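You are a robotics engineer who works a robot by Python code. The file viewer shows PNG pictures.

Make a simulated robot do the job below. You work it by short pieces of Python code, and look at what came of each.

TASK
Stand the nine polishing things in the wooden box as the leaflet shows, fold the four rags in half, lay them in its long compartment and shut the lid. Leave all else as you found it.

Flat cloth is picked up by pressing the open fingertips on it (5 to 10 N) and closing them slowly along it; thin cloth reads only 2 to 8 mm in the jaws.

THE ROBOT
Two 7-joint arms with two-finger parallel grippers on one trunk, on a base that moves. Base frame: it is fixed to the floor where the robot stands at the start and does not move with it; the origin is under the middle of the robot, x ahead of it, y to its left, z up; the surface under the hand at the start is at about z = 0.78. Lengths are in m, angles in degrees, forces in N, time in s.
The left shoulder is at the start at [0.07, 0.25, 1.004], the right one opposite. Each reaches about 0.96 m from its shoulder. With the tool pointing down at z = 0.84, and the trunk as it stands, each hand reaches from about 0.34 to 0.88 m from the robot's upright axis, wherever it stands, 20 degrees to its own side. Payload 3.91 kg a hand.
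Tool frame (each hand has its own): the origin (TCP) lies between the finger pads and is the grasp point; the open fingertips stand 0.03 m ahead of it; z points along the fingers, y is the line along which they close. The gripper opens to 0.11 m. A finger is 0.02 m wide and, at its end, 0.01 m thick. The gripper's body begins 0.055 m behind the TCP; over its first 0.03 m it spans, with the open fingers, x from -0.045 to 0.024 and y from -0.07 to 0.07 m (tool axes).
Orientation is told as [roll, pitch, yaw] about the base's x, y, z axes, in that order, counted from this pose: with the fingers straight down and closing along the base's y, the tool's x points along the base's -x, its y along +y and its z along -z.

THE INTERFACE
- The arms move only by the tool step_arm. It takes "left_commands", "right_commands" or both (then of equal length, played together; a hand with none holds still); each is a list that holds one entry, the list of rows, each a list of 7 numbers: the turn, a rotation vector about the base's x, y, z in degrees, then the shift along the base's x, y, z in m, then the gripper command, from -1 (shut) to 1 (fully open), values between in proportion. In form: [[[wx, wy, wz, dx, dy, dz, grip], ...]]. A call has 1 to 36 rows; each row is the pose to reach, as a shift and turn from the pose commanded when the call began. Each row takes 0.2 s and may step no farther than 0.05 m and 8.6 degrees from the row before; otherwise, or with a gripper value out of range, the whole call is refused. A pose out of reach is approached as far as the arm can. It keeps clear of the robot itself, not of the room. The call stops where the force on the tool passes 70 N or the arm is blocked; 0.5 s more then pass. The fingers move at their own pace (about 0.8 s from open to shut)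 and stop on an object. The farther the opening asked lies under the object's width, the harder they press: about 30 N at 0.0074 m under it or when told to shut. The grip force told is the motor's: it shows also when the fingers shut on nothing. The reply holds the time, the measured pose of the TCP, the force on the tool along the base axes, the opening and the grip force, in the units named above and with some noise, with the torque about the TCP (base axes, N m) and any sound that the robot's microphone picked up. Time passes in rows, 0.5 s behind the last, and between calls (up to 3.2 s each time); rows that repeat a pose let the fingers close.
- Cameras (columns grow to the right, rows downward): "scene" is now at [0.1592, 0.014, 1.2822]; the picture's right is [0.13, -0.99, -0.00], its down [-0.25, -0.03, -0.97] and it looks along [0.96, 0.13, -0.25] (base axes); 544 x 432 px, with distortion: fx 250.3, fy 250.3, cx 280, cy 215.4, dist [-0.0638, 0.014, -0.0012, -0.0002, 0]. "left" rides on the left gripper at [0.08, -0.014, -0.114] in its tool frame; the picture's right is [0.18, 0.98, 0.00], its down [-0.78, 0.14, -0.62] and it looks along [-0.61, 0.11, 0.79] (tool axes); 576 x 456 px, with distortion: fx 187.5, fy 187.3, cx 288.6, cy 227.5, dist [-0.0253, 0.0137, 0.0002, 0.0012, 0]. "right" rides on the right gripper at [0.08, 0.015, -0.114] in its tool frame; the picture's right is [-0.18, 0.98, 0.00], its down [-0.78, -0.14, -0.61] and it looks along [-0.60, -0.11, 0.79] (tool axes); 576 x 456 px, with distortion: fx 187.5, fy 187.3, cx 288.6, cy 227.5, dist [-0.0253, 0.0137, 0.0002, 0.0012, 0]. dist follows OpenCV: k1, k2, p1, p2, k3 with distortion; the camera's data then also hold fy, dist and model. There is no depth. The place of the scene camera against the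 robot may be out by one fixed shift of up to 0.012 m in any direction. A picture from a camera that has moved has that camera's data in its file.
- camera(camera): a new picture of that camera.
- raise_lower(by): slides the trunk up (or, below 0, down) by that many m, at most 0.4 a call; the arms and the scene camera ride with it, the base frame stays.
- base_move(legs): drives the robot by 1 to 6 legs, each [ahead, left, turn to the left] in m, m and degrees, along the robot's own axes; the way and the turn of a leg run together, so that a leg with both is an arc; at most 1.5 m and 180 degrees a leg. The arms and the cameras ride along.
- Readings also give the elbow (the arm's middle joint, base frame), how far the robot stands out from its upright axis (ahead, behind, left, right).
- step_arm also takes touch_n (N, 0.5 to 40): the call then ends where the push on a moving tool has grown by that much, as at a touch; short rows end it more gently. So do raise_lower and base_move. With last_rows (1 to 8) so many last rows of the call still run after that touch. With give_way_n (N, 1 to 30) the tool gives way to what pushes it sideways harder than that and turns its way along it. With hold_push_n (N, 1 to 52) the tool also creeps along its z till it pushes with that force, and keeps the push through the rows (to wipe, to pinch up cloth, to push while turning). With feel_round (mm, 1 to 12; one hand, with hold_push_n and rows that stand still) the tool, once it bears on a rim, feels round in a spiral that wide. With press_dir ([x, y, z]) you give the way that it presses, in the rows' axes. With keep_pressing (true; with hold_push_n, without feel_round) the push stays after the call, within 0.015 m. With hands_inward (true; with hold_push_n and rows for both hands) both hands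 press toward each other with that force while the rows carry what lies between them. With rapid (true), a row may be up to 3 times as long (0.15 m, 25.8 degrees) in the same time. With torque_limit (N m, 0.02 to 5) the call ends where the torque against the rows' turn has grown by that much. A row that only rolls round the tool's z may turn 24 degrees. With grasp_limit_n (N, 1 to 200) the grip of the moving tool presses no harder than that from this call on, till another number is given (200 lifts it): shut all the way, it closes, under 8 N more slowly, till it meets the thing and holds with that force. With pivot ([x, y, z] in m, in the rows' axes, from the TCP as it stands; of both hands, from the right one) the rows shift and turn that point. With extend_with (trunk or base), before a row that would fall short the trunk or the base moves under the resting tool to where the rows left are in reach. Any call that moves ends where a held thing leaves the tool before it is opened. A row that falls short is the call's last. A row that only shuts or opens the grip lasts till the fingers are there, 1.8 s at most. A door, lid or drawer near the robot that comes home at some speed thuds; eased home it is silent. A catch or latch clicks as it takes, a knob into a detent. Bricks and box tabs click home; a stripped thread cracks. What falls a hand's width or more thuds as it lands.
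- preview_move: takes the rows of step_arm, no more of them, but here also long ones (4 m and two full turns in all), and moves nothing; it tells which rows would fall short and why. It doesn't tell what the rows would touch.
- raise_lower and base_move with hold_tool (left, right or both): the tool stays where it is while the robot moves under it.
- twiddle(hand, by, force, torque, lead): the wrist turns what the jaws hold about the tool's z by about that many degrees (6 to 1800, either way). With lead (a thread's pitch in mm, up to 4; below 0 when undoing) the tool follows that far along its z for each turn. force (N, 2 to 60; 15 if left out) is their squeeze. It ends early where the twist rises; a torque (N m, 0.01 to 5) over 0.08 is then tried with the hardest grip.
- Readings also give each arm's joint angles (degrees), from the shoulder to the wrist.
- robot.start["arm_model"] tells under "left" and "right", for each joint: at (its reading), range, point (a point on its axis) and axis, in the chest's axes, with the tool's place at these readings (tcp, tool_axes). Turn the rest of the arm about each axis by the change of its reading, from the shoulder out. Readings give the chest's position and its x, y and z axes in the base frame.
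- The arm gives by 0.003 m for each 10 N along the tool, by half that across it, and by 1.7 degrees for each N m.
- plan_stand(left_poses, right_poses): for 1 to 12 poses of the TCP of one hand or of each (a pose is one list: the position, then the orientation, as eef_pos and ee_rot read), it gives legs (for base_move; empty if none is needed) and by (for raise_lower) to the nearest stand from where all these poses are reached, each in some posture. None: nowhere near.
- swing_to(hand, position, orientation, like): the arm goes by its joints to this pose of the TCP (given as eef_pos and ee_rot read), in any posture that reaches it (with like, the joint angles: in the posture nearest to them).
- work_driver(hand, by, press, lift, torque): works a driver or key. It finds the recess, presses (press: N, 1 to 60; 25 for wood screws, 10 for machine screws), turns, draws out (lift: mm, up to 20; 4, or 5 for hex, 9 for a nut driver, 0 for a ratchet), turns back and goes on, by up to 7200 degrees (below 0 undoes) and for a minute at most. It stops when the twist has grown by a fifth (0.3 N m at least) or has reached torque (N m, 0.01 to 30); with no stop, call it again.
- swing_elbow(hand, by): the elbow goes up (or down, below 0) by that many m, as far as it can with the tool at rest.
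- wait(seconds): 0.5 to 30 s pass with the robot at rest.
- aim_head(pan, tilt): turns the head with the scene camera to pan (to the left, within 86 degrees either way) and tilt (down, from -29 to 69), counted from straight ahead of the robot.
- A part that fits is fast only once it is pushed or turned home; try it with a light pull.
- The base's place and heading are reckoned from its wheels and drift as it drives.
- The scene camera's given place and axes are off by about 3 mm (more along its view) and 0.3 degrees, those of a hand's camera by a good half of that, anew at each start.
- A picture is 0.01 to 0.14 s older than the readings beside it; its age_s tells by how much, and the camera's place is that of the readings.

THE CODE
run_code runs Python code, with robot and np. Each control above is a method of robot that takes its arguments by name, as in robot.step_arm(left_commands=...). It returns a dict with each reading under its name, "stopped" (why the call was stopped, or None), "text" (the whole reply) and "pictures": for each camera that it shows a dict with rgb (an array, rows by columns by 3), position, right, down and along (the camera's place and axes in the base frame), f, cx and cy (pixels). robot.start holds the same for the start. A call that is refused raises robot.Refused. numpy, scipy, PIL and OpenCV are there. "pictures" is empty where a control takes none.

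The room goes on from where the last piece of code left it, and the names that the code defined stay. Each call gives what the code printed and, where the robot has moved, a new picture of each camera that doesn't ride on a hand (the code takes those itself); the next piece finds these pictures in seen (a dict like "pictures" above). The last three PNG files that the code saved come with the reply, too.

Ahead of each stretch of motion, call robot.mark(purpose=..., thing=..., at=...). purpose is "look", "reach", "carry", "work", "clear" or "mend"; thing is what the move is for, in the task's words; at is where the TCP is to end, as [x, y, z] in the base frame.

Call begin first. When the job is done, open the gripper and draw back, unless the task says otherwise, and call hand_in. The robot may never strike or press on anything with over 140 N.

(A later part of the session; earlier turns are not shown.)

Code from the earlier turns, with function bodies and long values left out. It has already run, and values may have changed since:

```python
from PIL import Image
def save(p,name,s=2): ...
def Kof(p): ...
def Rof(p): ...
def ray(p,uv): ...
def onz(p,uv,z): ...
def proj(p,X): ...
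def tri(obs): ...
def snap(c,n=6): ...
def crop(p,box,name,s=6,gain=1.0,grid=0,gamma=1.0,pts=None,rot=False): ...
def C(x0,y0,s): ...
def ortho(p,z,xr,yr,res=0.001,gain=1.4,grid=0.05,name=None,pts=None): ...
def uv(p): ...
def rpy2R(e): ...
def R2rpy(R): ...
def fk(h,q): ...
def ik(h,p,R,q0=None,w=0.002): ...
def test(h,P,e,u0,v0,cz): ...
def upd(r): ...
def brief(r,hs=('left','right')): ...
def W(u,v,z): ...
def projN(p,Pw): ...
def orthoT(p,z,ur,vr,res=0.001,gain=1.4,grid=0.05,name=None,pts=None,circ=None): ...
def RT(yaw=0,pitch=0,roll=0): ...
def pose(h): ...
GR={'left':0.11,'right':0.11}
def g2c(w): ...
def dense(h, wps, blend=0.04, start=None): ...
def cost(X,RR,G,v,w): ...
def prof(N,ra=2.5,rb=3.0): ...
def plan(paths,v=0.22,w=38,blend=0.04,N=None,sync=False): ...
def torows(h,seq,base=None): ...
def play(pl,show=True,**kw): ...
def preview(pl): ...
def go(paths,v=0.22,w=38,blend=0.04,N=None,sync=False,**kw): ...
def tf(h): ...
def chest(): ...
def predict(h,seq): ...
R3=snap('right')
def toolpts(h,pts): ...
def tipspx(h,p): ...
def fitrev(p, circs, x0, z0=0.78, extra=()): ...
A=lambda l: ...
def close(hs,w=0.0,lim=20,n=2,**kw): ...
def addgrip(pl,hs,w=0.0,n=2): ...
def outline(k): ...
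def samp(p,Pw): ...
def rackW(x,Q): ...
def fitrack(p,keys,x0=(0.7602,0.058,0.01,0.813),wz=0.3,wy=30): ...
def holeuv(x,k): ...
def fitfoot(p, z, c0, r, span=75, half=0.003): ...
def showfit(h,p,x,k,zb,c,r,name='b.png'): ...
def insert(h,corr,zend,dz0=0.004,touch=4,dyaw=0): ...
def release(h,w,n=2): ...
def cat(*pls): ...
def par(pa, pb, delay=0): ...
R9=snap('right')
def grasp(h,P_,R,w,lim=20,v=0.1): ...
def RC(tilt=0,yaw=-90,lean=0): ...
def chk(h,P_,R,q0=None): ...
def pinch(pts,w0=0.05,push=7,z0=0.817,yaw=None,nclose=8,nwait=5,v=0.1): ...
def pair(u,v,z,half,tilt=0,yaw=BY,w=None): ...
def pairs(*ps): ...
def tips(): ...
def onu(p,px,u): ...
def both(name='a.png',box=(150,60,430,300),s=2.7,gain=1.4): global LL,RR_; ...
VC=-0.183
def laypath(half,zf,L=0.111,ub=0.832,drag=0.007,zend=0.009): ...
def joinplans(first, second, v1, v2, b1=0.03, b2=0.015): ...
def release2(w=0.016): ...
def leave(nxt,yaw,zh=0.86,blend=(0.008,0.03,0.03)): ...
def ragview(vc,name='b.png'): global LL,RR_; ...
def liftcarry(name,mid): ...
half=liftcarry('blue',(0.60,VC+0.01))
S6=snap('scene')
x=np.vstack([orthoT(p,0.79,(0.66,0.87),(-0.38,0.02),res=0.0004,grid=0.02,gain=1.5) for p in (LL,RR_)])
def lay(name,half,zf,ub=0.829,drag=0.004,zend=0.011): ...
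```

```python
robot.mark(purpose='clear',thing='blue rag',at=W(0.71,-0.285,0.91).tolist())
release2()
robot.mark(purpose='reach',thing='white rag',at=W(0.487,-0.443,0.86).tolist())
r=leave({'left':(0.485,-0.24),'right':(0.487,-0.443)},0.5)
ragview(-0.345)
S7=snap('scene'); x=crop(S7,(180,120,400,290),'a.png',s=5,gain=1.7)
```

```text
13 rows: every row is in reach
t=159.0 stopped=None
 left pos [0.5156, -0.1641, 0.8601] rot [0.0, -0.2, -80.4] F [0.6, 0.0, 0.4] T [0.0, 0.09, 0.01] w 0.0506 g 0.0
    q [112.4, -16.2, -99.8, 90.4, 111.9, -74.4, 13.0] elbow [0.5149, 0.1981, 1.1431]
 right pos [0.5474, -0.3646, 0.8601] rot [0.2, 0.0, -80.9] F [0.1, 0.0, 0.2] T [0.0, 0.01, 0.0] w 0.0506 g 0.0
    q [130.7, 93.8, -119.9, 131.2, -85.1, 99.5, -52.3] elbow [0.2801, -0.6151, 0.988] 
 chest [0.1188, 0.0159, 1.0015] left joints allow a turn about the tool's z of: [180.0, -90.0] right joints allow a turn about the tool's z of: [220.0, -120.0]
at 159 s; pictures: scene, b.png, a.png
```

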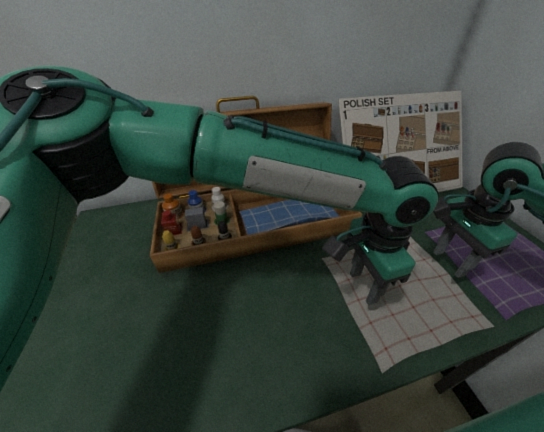

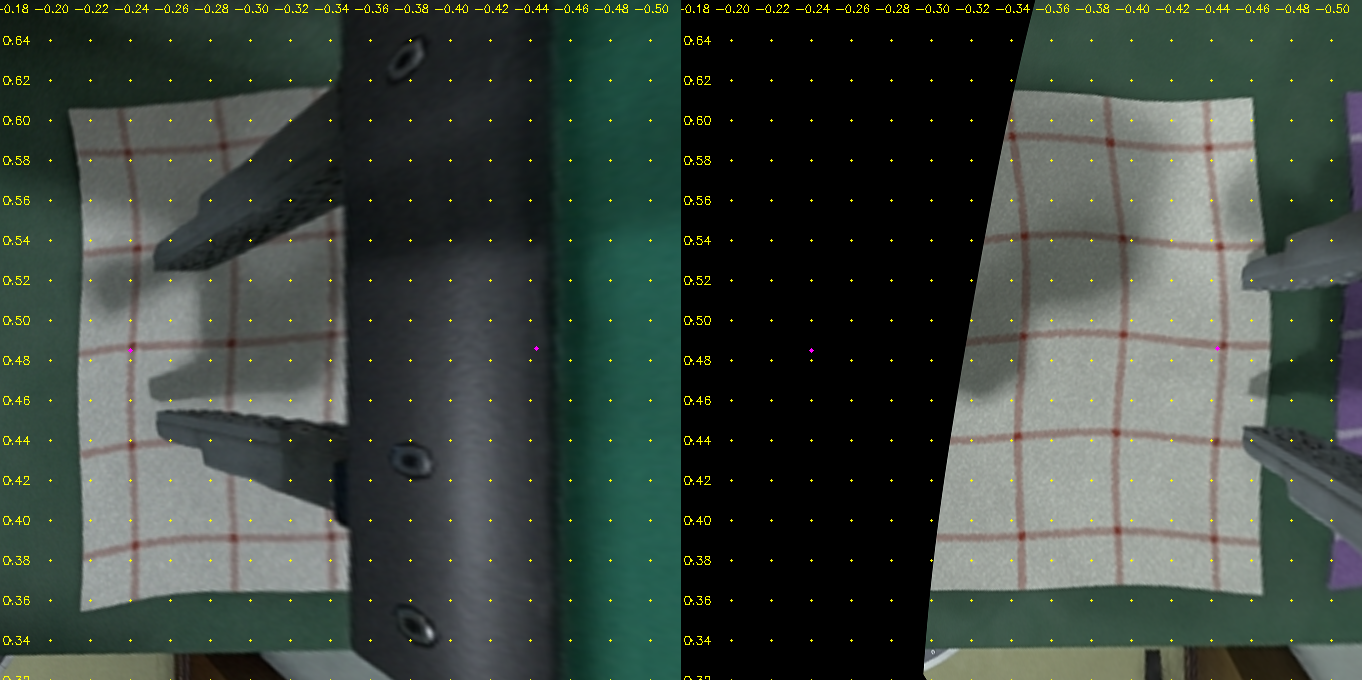

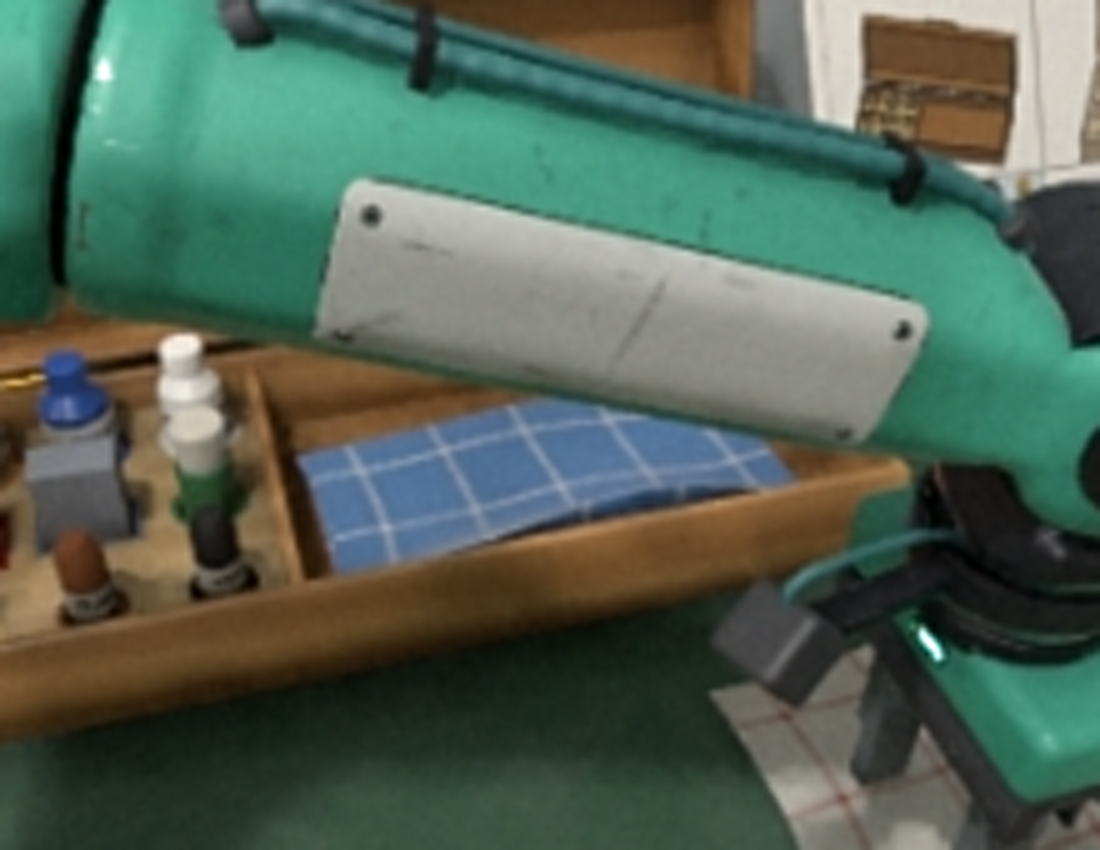

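```python
robot.mark(purpose='work',thing='white rag: pinch its middle line to fold it',at=W(0.4875,-0.4455,0.811).tolist())
r=pinch({'left':(0.486,-0.2418),'right':(0.4875,-0.4452)},yaw=0.4,z0=0.816,nwait=4)
both(name='d.png')
assert 0.0018<r['left_width']<0.008 and 0.0018<r['right_width']<0.008
half=liftcarry('white',(0.60,VC-0.015))
S8=snap('scene'); crop(S8,(180,100,400,290),'b.png',s=5,gain=1.7)
both(box=(120,0,500,270),s=2)
x=np.vstack([orthoT(p,0.795,(0.66,0.87),(-0.38,0.02),res=0.0004,grid=0.02,gain=1.5) for p in (LL,RR_)]);Image.fromarray(x).save('c.png')
```

```text
t=163.5 stopped=None
 left pos [0.5173, -0.1654, 0.8108] rot [0.0, 0.2, -80.9] F [1.0, -0.6, 6.7] T [0.02, 0.1, 0.02] w 0.0026 g 30.2
    q [108.5, -18.0, -104.1, 90.0, 108.6, -71.0, 13.3] elbow [0.5218, 0.1879, 1.117]
 right pos [0.5495, -0.3654, 0.8121] rot [0.2, -0.3, -80.7] F [-1.1, 0.8, 7.3] T [-0.03, 0.03, -0.01] w 0.0024 g 29.9
    q [124.4, 94.3, -122.7, 131.2, -91.2, 92.8, -53.3] elbow [0.276, -0.6151, 0.986] 
 chest [0.1179, 0.0165, 1.0023] left joints allow a turn about the tool's z of: [180.0, -80.0] right joints allow a turn about the tool's z of: [220.0, -110.0]
[array([ 0.4863, -0.2417,  0.8108]), array([ 0.4879, -0.4443,  0.8121])]
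19 rows: every row is in reach
t=167.8 stopped=None
 left pos [0.7524, 0.0326, 0.9969] rot [20.0, -0.1, -80.5] F [1.0, -1.1, -0.1] T [0.0, 0.12, 0.02] w 0.0024 g 30.2
    q [117.3, 5.1, -100.5, 79.6, 98.7, -81.8, -15.8] elbow [0.4991, 0.344, 1.1829]
 right pos [0.7857, -0.1678, 0.9973] rot [19.6, 0.2, -80.5] F [-0.2, 0.9, 0.1] T [0.0, 0.02, 0.01] w 0.0024 g 30.2
    q [123.7, 49.3, -109.3, 99.6, -82.2, 79.6, -42.9] elbow [0.4951, -0.472, 1.1498] 
 chest [0.12, 0.0176, 1.0027] left joints allow a turn about the tool's z of: [150.0, -190.0] right joints allow a turn about the tool's z of: [220.0, -130.0]
(array([ 0.7601, -0.183 ,  0.9689]), np.float64(0.10150015987072318), np.float64(0.6788359279789475))
at 169 s; pictures: scene, b.png, a.png, c.png
```

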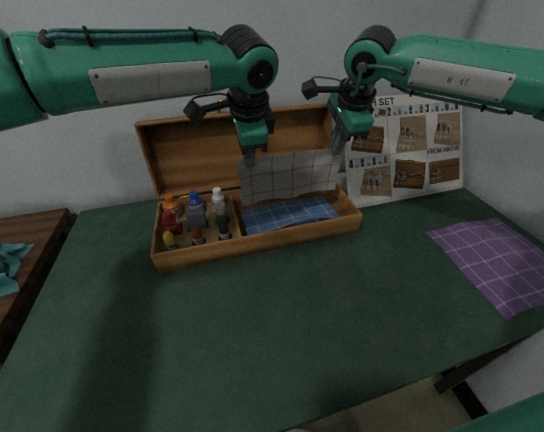

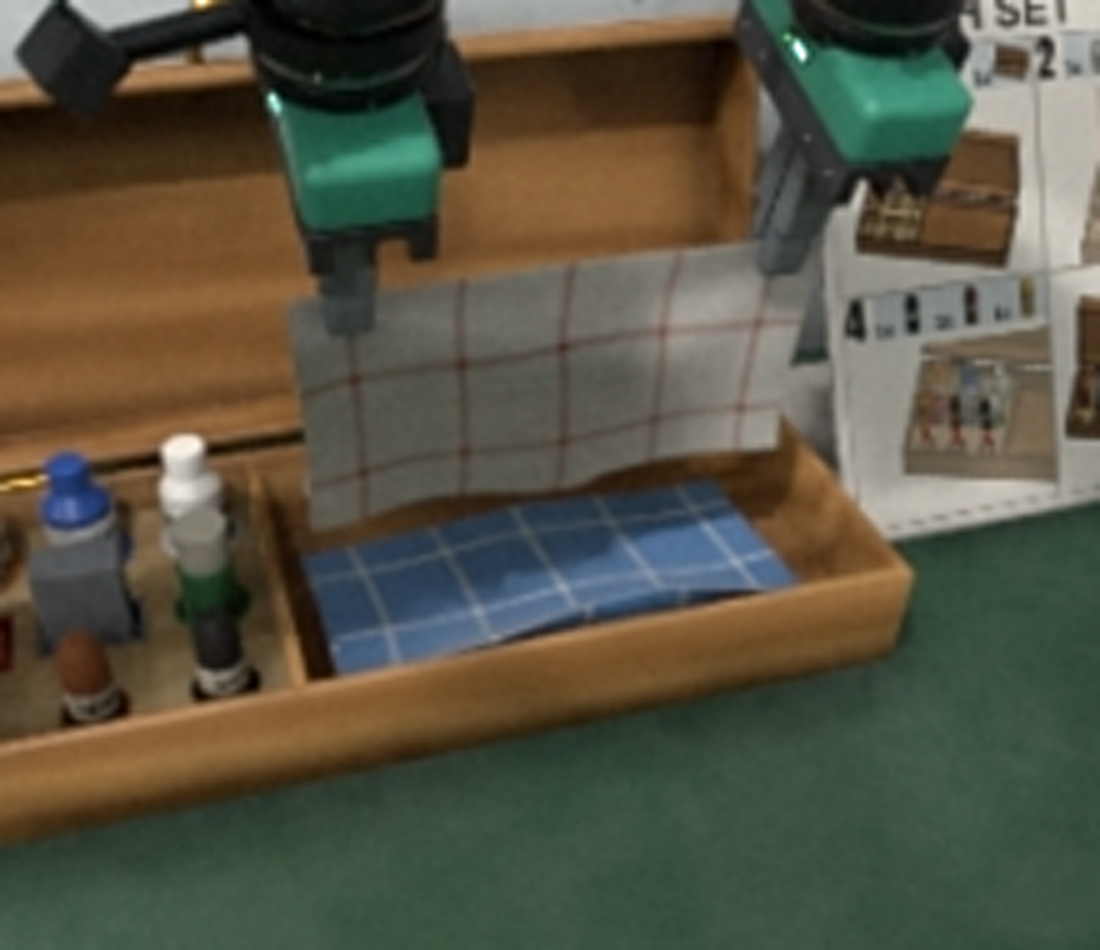

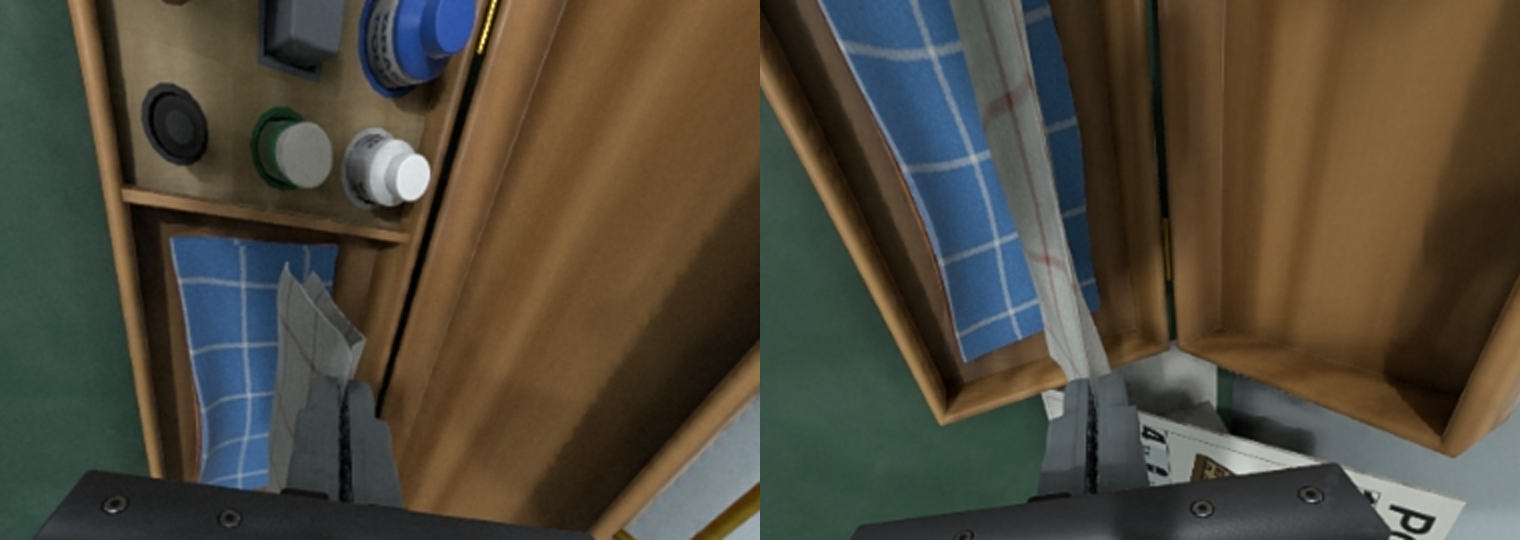

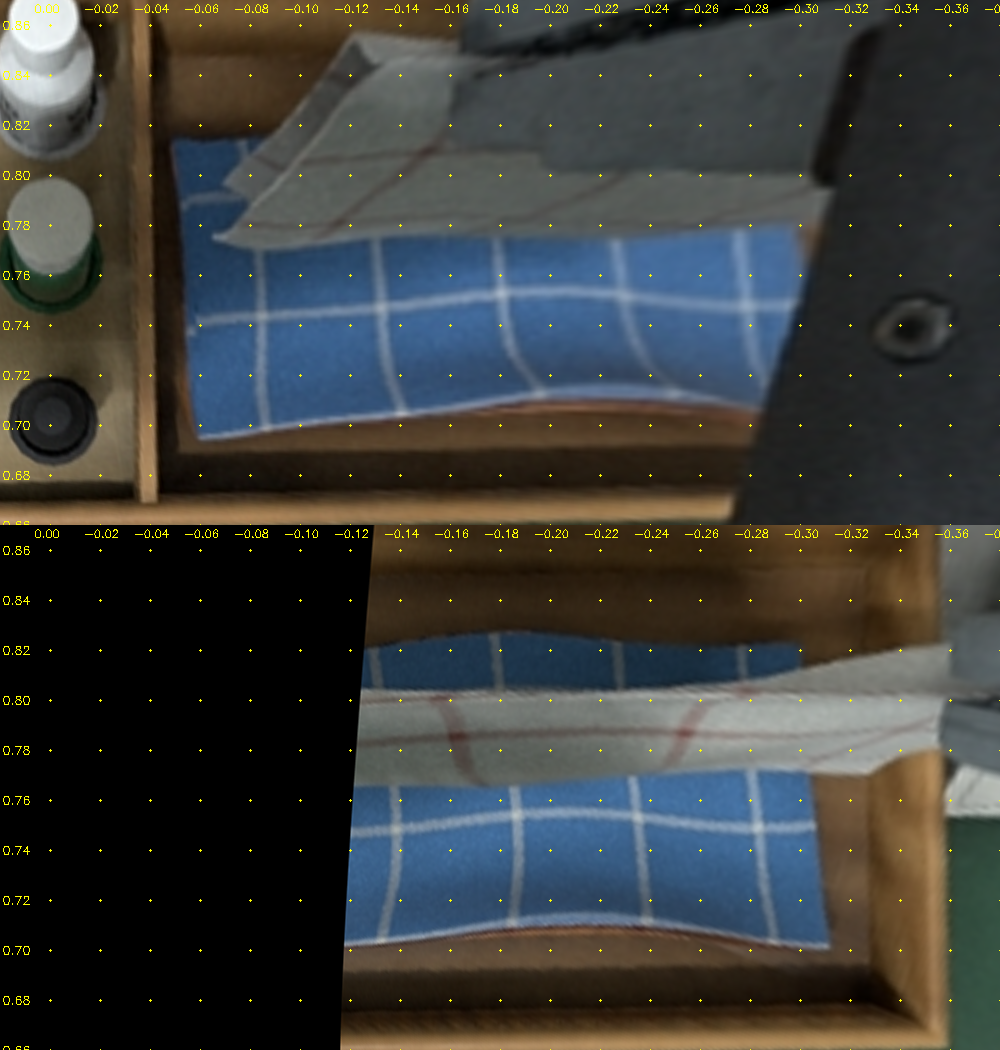

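```python
r=lay('white',half,0.794,ub=0.836,drag=0.004,zend=0.012)
S9=snap('scene',3); x=crop(S9,(180,120,400,290),'b.png',s=5,gain=1.7)
x=np.hstack([orthoT(p,0.782,(0.32,0.66),(-0.81,-0.45),res=0.0005,grid=0.02,gain=1.4) for p in (R3,R9)]);Image.fromarray(x).save('c.png')
```

```text
20 rows: every row is in reach
t=173.8 stopped=None
 left pos [0.7176, 0.0272, 0.8361] rot [10.0, -0.1, -80.5] F [0.9, -1.0, 0.4] T [-0.01, 0.05, 0.01] w 0.0024 g 30.1
    q [105.4, 5.5, -106.1, 86.2, 96.3, -74.9, -9.8] elbow [0.5279, 0.3522, 1.104]
 right pos [0.7526, -0.1732, 0.8358] rot [10.2, 0.3, -80.3] F [0.1, 1.1, 0.2] T [0.0, 0.0, 0.01] w 0.0024 g 29.9
    q [112.1, 51.4, -115.6, 106.1, -87.1, 71.9, -38.6] elbow [0.5111, -0.48, 1.0938] 
 chest [0.12, 0.0175, 1.0026] left joints allow a turn about the tool's z of: [160.0, -200.0] right joints allow a turn about the tool's z of: [210.0, -130.0]
(array([ 0.7209, -0.1832,  0.8064]), np.float64(0.10160474258097646), np.float64(1.2361820109315054))
at 174 s; pictures: scene, a.png, b.png, c.png
```

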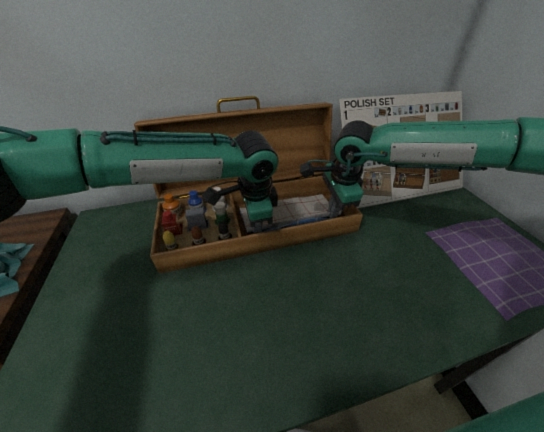

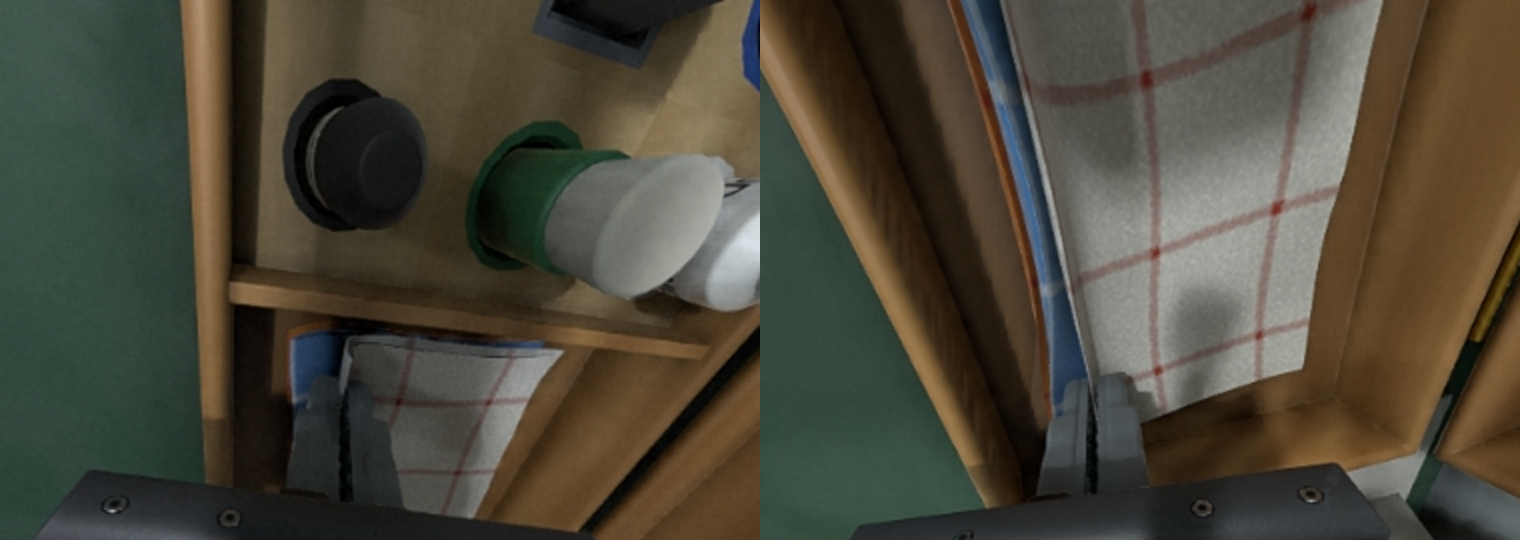

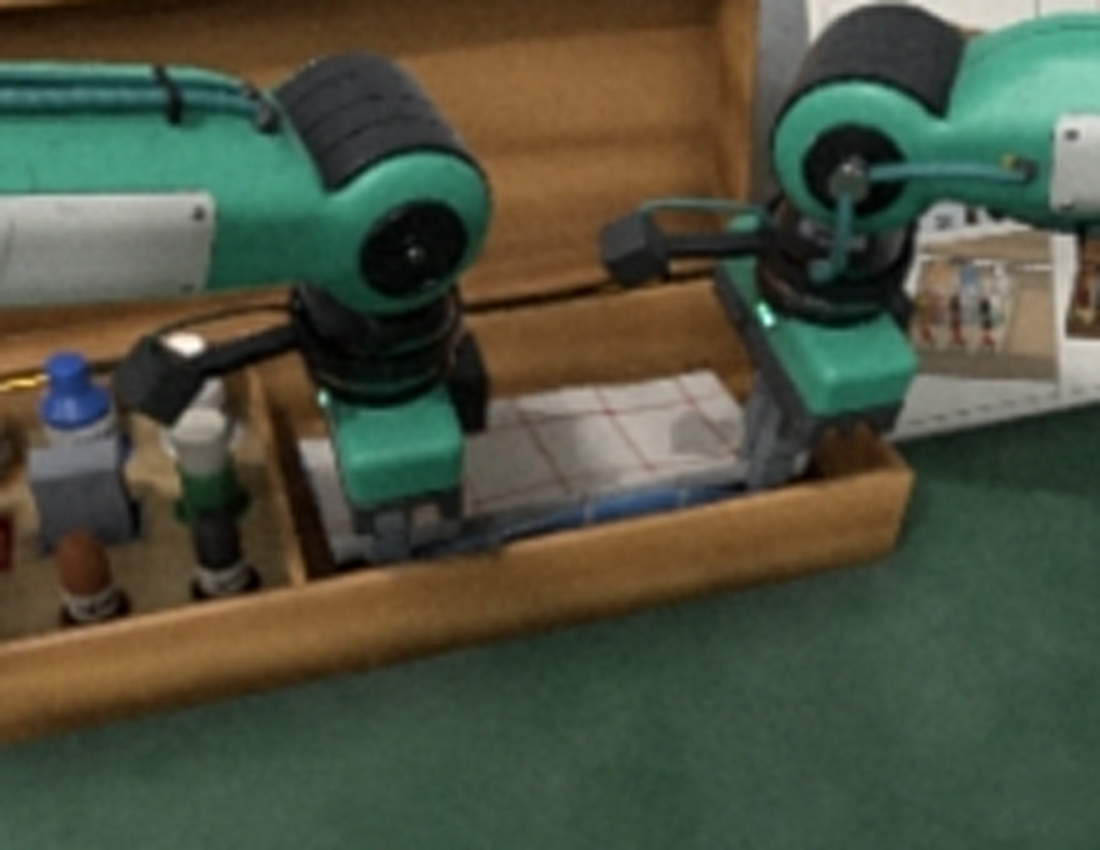

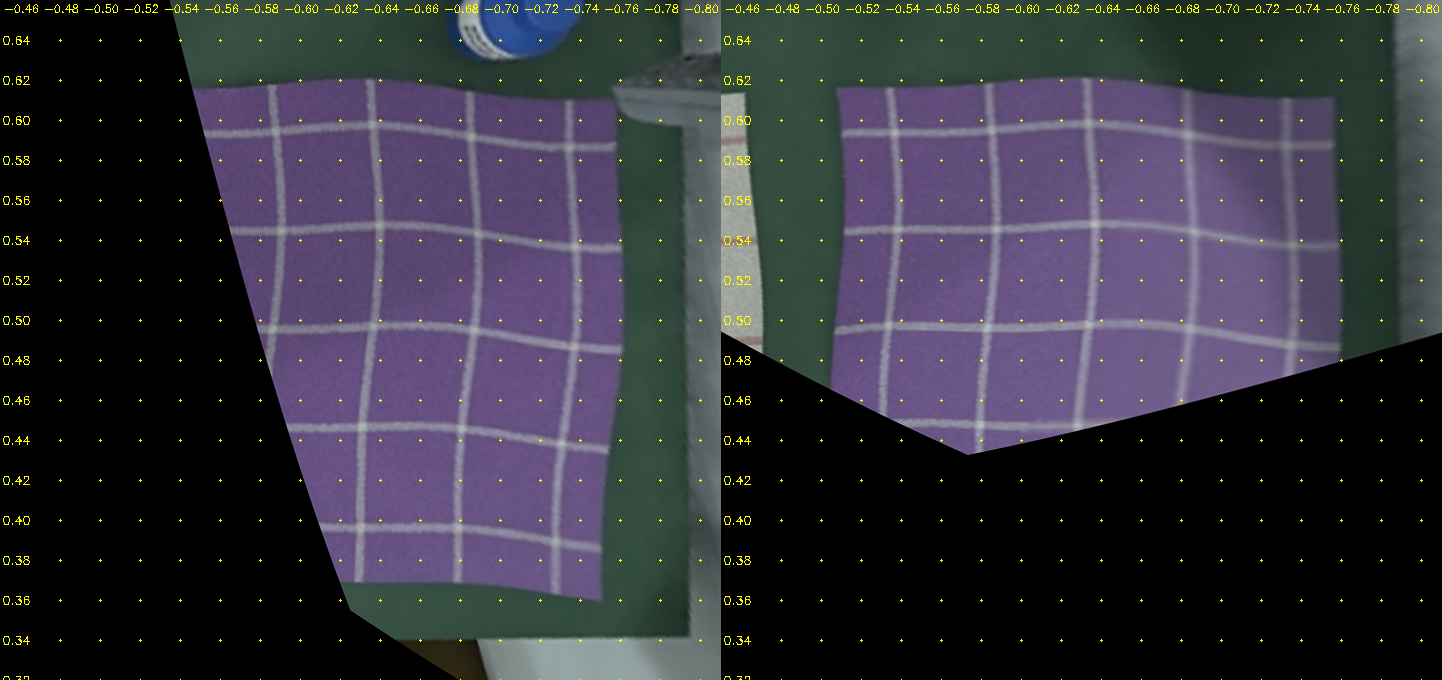

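```python
robot.mark(purpose='clear',thing='white rag',at=W(0.72,-0.285,0.91).tolist())
release2()
c,hf,_=tips()
paths=pairs(pair(c[0]-0.007,c[1],c[2]+0.014,hf,9,w=0.016),pair(c[0]-0.004,c[1],0.89,hf,6,w=0.022))
paths['left']+=[(W(0.58,-0.05,0.925),RC(),0.045),(W(0.53,-0.03,0.91),RC(),0.05)]
paths['right']+=[(W(0.53,-0.53,0.905),RC(),0.10),(W(0.494,-0.542,0.816),)]
pl=plan(paths,v=0.18,blend=[0.008,0.03,0.04],sync=True)
r=preview(pl); assert 'every row' in r['text']
robot.mark(purpose='reach',thing='purple rag',at=W(0.494,-0.542,0.816).tolist())
r=play(pl); print(tf('right'))
S10=snap('scene',3); x=crop(S10,(180,120,400,290),'b.png',s=5,gain=1.7)
R23=snap('right',3); x=crop(R23,(0,0,576,300),'a.png',s=2,gain=1.4)
```

```text
16 rows: every row is in reach
t=178.6 stopped=None
 left pos [0.5284, 0.0498, 0.91] rot [0.0, 0.3, -81.4] F [0.6, -0.1, 0.1] T [0.02, 0.08, 0.02] w 0.0485 g 0.1
    q [114.3, 15.4, -97.8, 114.6, 110.9, -79.8, 5.8] elbow [0.4891, 0.414, 1.1608]
 right pos [0.5703, -0.4609, 0.8167] rot [0.1, -0.1, -81.1] F [0.2, 0.1, 0.2] T [-0.02, 0.03, 0.01] w 0.1005 g 0.0
    q [125.8, 101.5, -119.7, 119.9, -93.4, 97.9, -70.4] elbow [0.2349, -0.617, 0.958] 
 chest [0.1184, 0.0166, 1.0023] left joints allow a turn about the tool's z of: [180.0, -200.0] right joints allow a turn about the tool's z of: [240.0, -100.0]
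[ 0.494  -0.5419  0.8167]
at 179 s; pictures: scene, b.png, a.png
```

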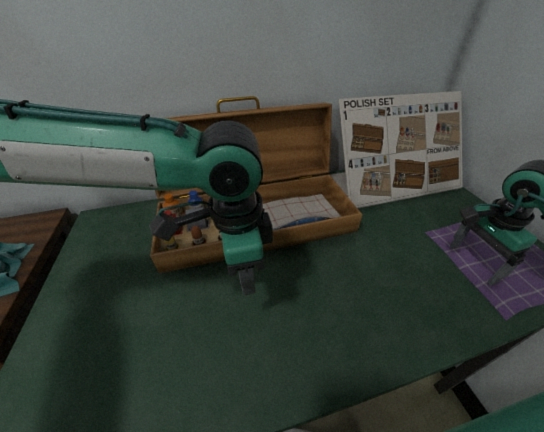

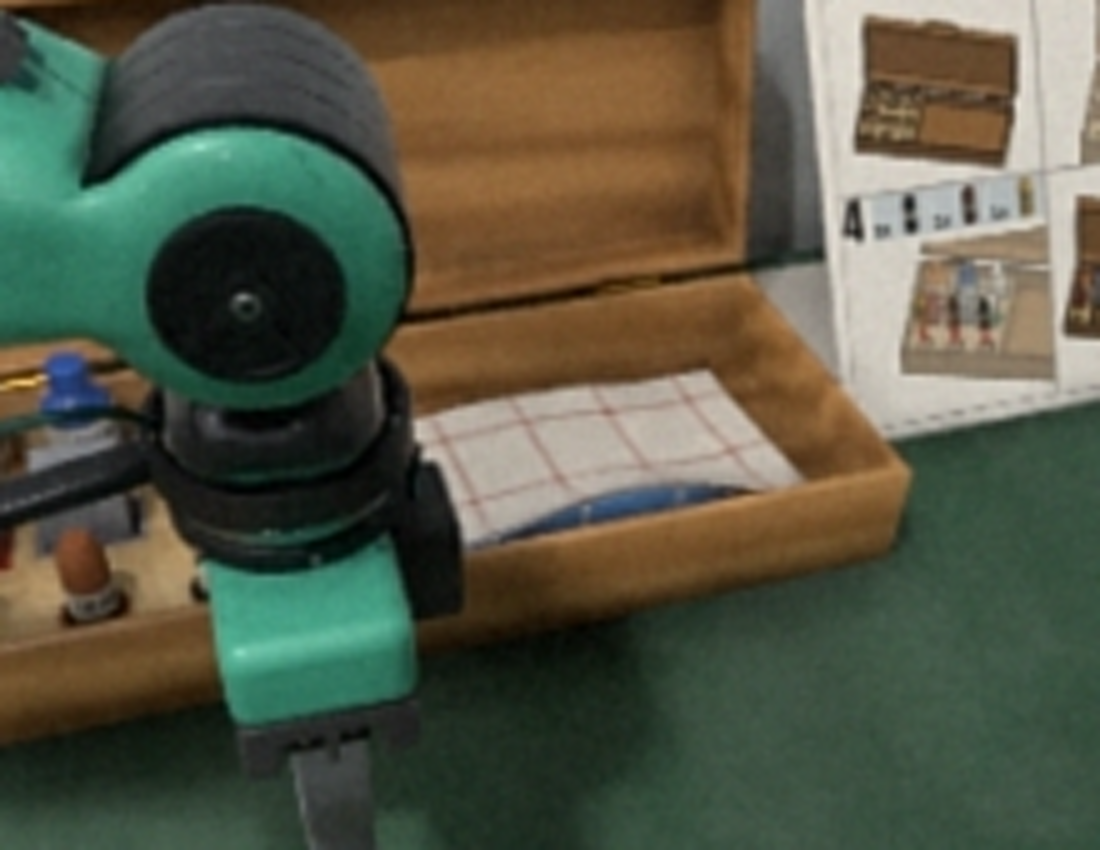

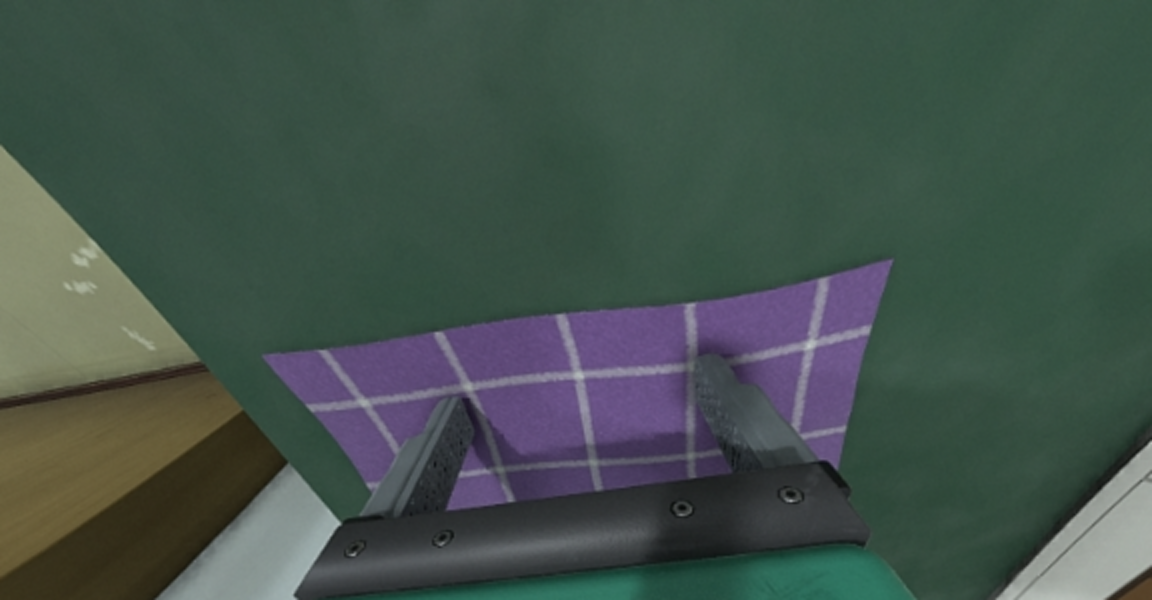

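```python
t0=tf('right')
pl=plan({'right':[(W(0.502,-0.252,t0[2]),)]},v=0.09)
pl={'right':[(*pose('right'),GR['right'])]*4+pl['right']}
robot.mark(purpose='work',thing='purple rag: slide it clear of the wall',at=W(0.502,-0.252,0.812).tolist())
r=play(pl,hold_push_n=5); print(tf('right'))
S11=snap('scene',3); x=orthoT(S11,0.782,(0.30,0.68),(-0.70,-0.10),res=0.0005,grid=0.02,gain=1.7,name='b.png')
R24=snap('right',3); x=crop(R24,(0,0,576,300),'a.png',s=2,gain=1.4)
```

```text
t=183.6 stopped=None
 right pos [0.5341, -0.174, 0.8117] rot [0.1, -0.3, -81.2] F [0.1, -4.4, 5.7] T [-0.07, 0.0, -0.02] w 0.1005 g 0.0
    q [111.8, 61.7, -114.2, 138.4, -87.2, 79.6, -16.1] elbow [0.4639, -0.53, 1.0711] 
 chest [0.1187, 0.0171, 1.0024] right joints allow a turn about the tool's z of: [190.0, -150.0]
[ 0.5016 -0.2528  0.8117]
at 184 s; pictures: scene, b.png, a.png
```

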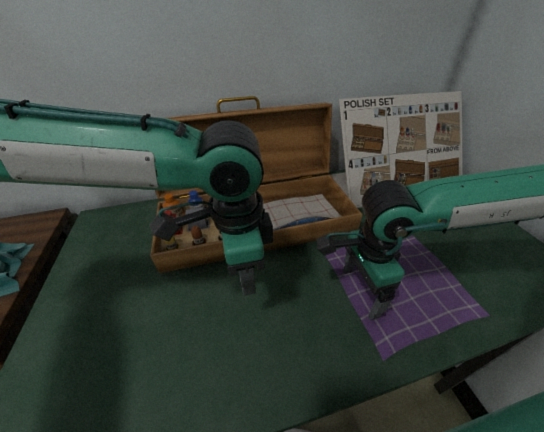

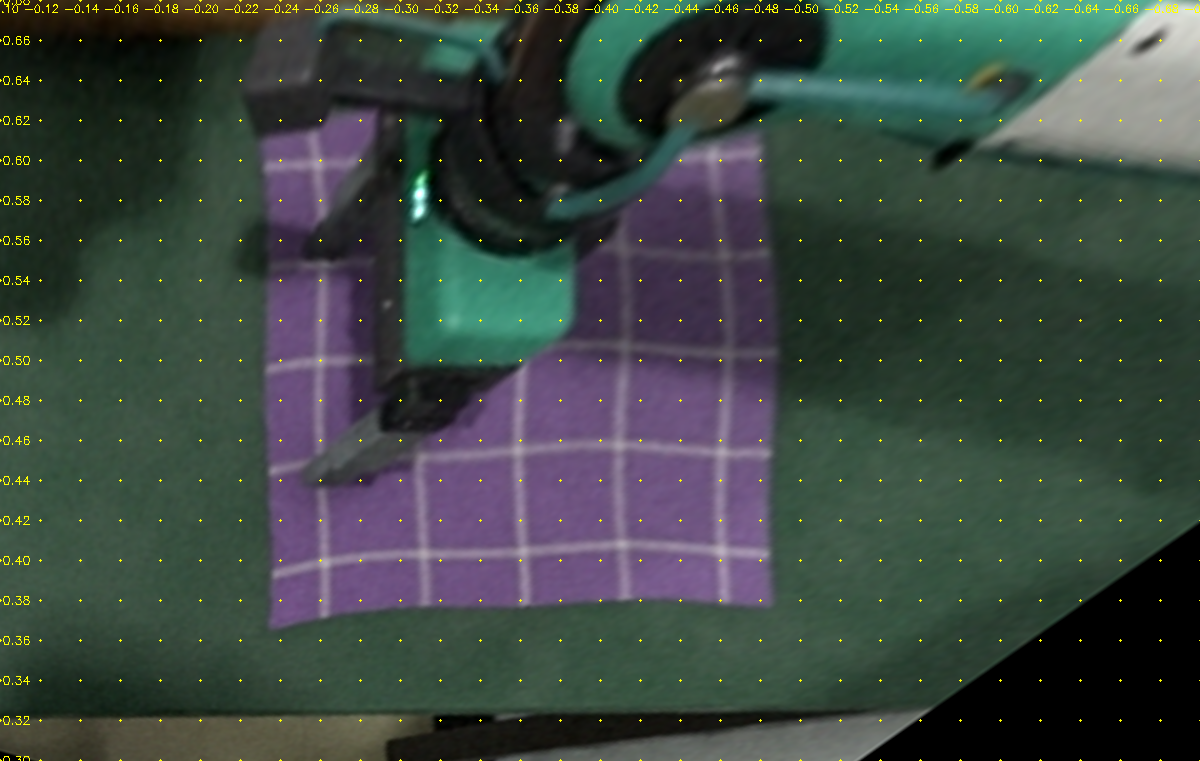

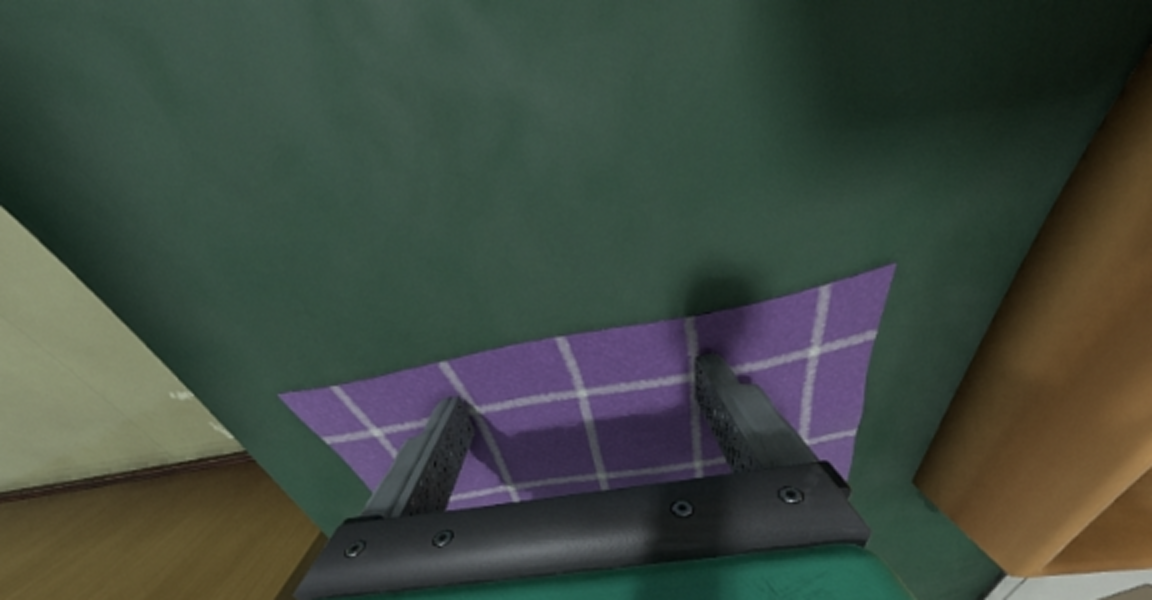

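```python
t0=tf('right')
pa=plan({'right':[(W(t0[0],t0[1],0.845),),(W(0.506,-0.454,0.85),RC(0,-89),0.05)]},v=0.16,blend=0.015)
pb=plan({'left':[(W(0.502,-0.251,0.85),RC(0,-89),0.05)]},v=0.14)
pl=par(pa,pb,2); print(min(np.linalg.norm(a_[0]-b_[0]) for a_,b_ in zip(pl['left'],pl['right'])))
r=preview(pl); assert 'every row' in r['text']
robot.mark(purpose='reach',thing='purple rag',at=W(0.506,-0.454,0.85).tolist())
r=play(pl); ragview(-0.355)
```

```text
0.20303940504246956
13 rows: every row is in reach
t=186.6 stopped=None
 right pos [0.5686, -0.3709, 0.848] rot [-0.4, 0.1, -80.2] F [0.0, 0.1, 0.2] T [-0.02, 0.01, 0.01] w 0.0493 g 0.1
    q [115.5, 91.5, -108.3, 127.4, -86.0, 96.3, -55.1] elbow [0.2909, -0.6132, 0.9999]
 left pos [0.534, -0.172, 0.8499] rot [0.0, -0.1, -80.4] F [0.8, 0.1, 0.3] T [0.0, 0.11, 0.01] w 0.0485 g 0.1
    q [108.3, -17.1, -98.9, 86.6, 108.5, -77.0, 11.4] elbow [0.5228, 0.1932, 1.117] 
 chest [0.119, 0.016, 1.0015] left joints allow a turn about the tool's z of: [180.0, -110.0] right joints allow a turn about the tool's z of: [220.0, -110.0]
at 187 s; pictures: scene, b.png
```

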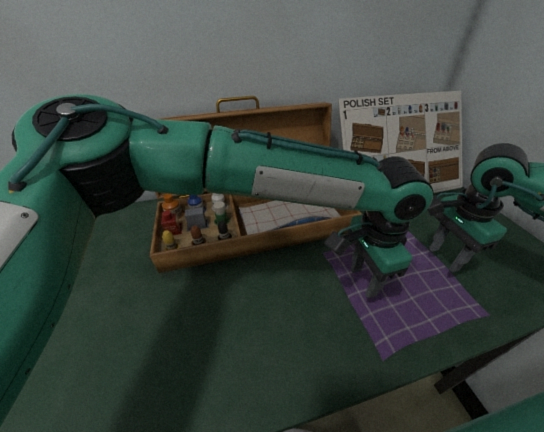

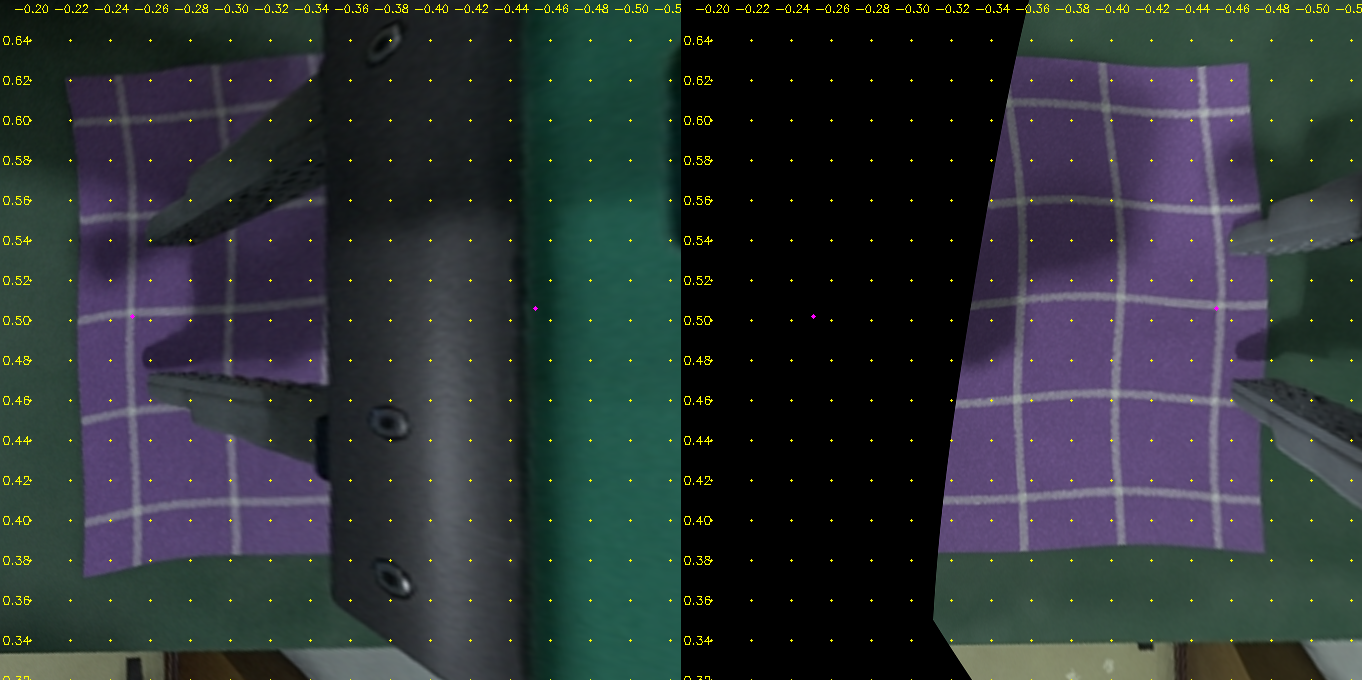

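```python
robot.mark(purpose='work',thing='purple rag: pinch its middle line to fold it',at=W(0.507,-0.454,0.811).tolist())
r=pinch({'left':(0.503,-0.2508),'right':(0.507,-0.454)},yaw=1.1,z0=0.816,nwait=4)
both(name='d.png')
assert 0.0018<r['left_width']<0.008 and 0.0018<r['right_width']<0.008
half=liftcarry('purple',(0.60,VC-0.015))
S12=snap('scene'); crop(S12,(180,100,400,290),'b.png',s=5,gain=1.7)
both(box=(120,0,500,270),s=2)
x=np.vstack([orthoT(p,0.80,(0.66,0.87),(-0.38,0.02),res=0.0004,grid=0.02,gain=1.5) for p in (LL,RR_)]);Image.fromarray(x).save('c.png')
```

```text
t=192.4 stopped=None
 left pos [0.5347, -0.1716, 0.8107] rot [0.0, 0.2, -79.9] F [2.4, -1.0, 6.2] T [0.06, 0.1, 0.0] w 0.0024 g 30.3
    q [105.5, -18.1, -102.5, 86.4, 106.3, -74.2, 12.3] elbow [0.5271, 0.1871, 1.098]
 right pos [0.5697, -0.3723, 0.8118] rot [0.1, -0.3, -80.3] F [-3.1, -1.2, 9.0] T [-0.16, 0.07, -0.03] w 0.0026 g 27.5
    q [111.0, 91.9, -110.2, 127.6, -90.5, 91.0, -55.4] elbow [0.2881, -0.6141, 0.9979] 
 chest [0.1175, 0.0163, 1.0017] left joints allow a turn about the tool's z of: [180.0, -110.0] right joints allow a turn about the tool's z of: [220.0, -110.0]
[array([ 0.5026, -0.2505,  0.8107]), array([ 0.5068, -0.4542,  0.8118])]
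19 rows: every row is in reach
t=197.2 stopped=None
 left pos [0.7522, 0.0328, 0.9983] rot [19.8, 0.1, -80.5] F [0.7, -0.6, 0.1] T [0.03, 0.12, 0.02] w 0.0024 g 30.3
    q [115.7, 5.3, -98.1, 79.4, 96.9, -84.0, -15.8] elbow [0.5029, 0.3461, 1.1731]
 right pos [0.7863, -0.1682, 0.9973] rot [19.9, 0.2, -80.5] F [0.1, 0.5, 0.0] T [-0.03, 0.04, 0.0] w 0.0024 g 27.7
    q [115.5, 50.7, -98.0, 99.6, -87.0, 85.3, -42.4] elbow [0.5059, -0.4771, 1.115] 
 chest [0.1198, 0.0173, 1.0018] left joints allow a turn about the tool's z of: [150.0, -190.0] right joints allow a turn about the tool's z of: [210.0, -130.0]
(array([ 0.7603, -0.1831,  0.9696]), np.float64(0.10191147886055764), np.float64(0.9425260763755671))
at 199 s; pictures: scene, b.png, a.png, c.png
```

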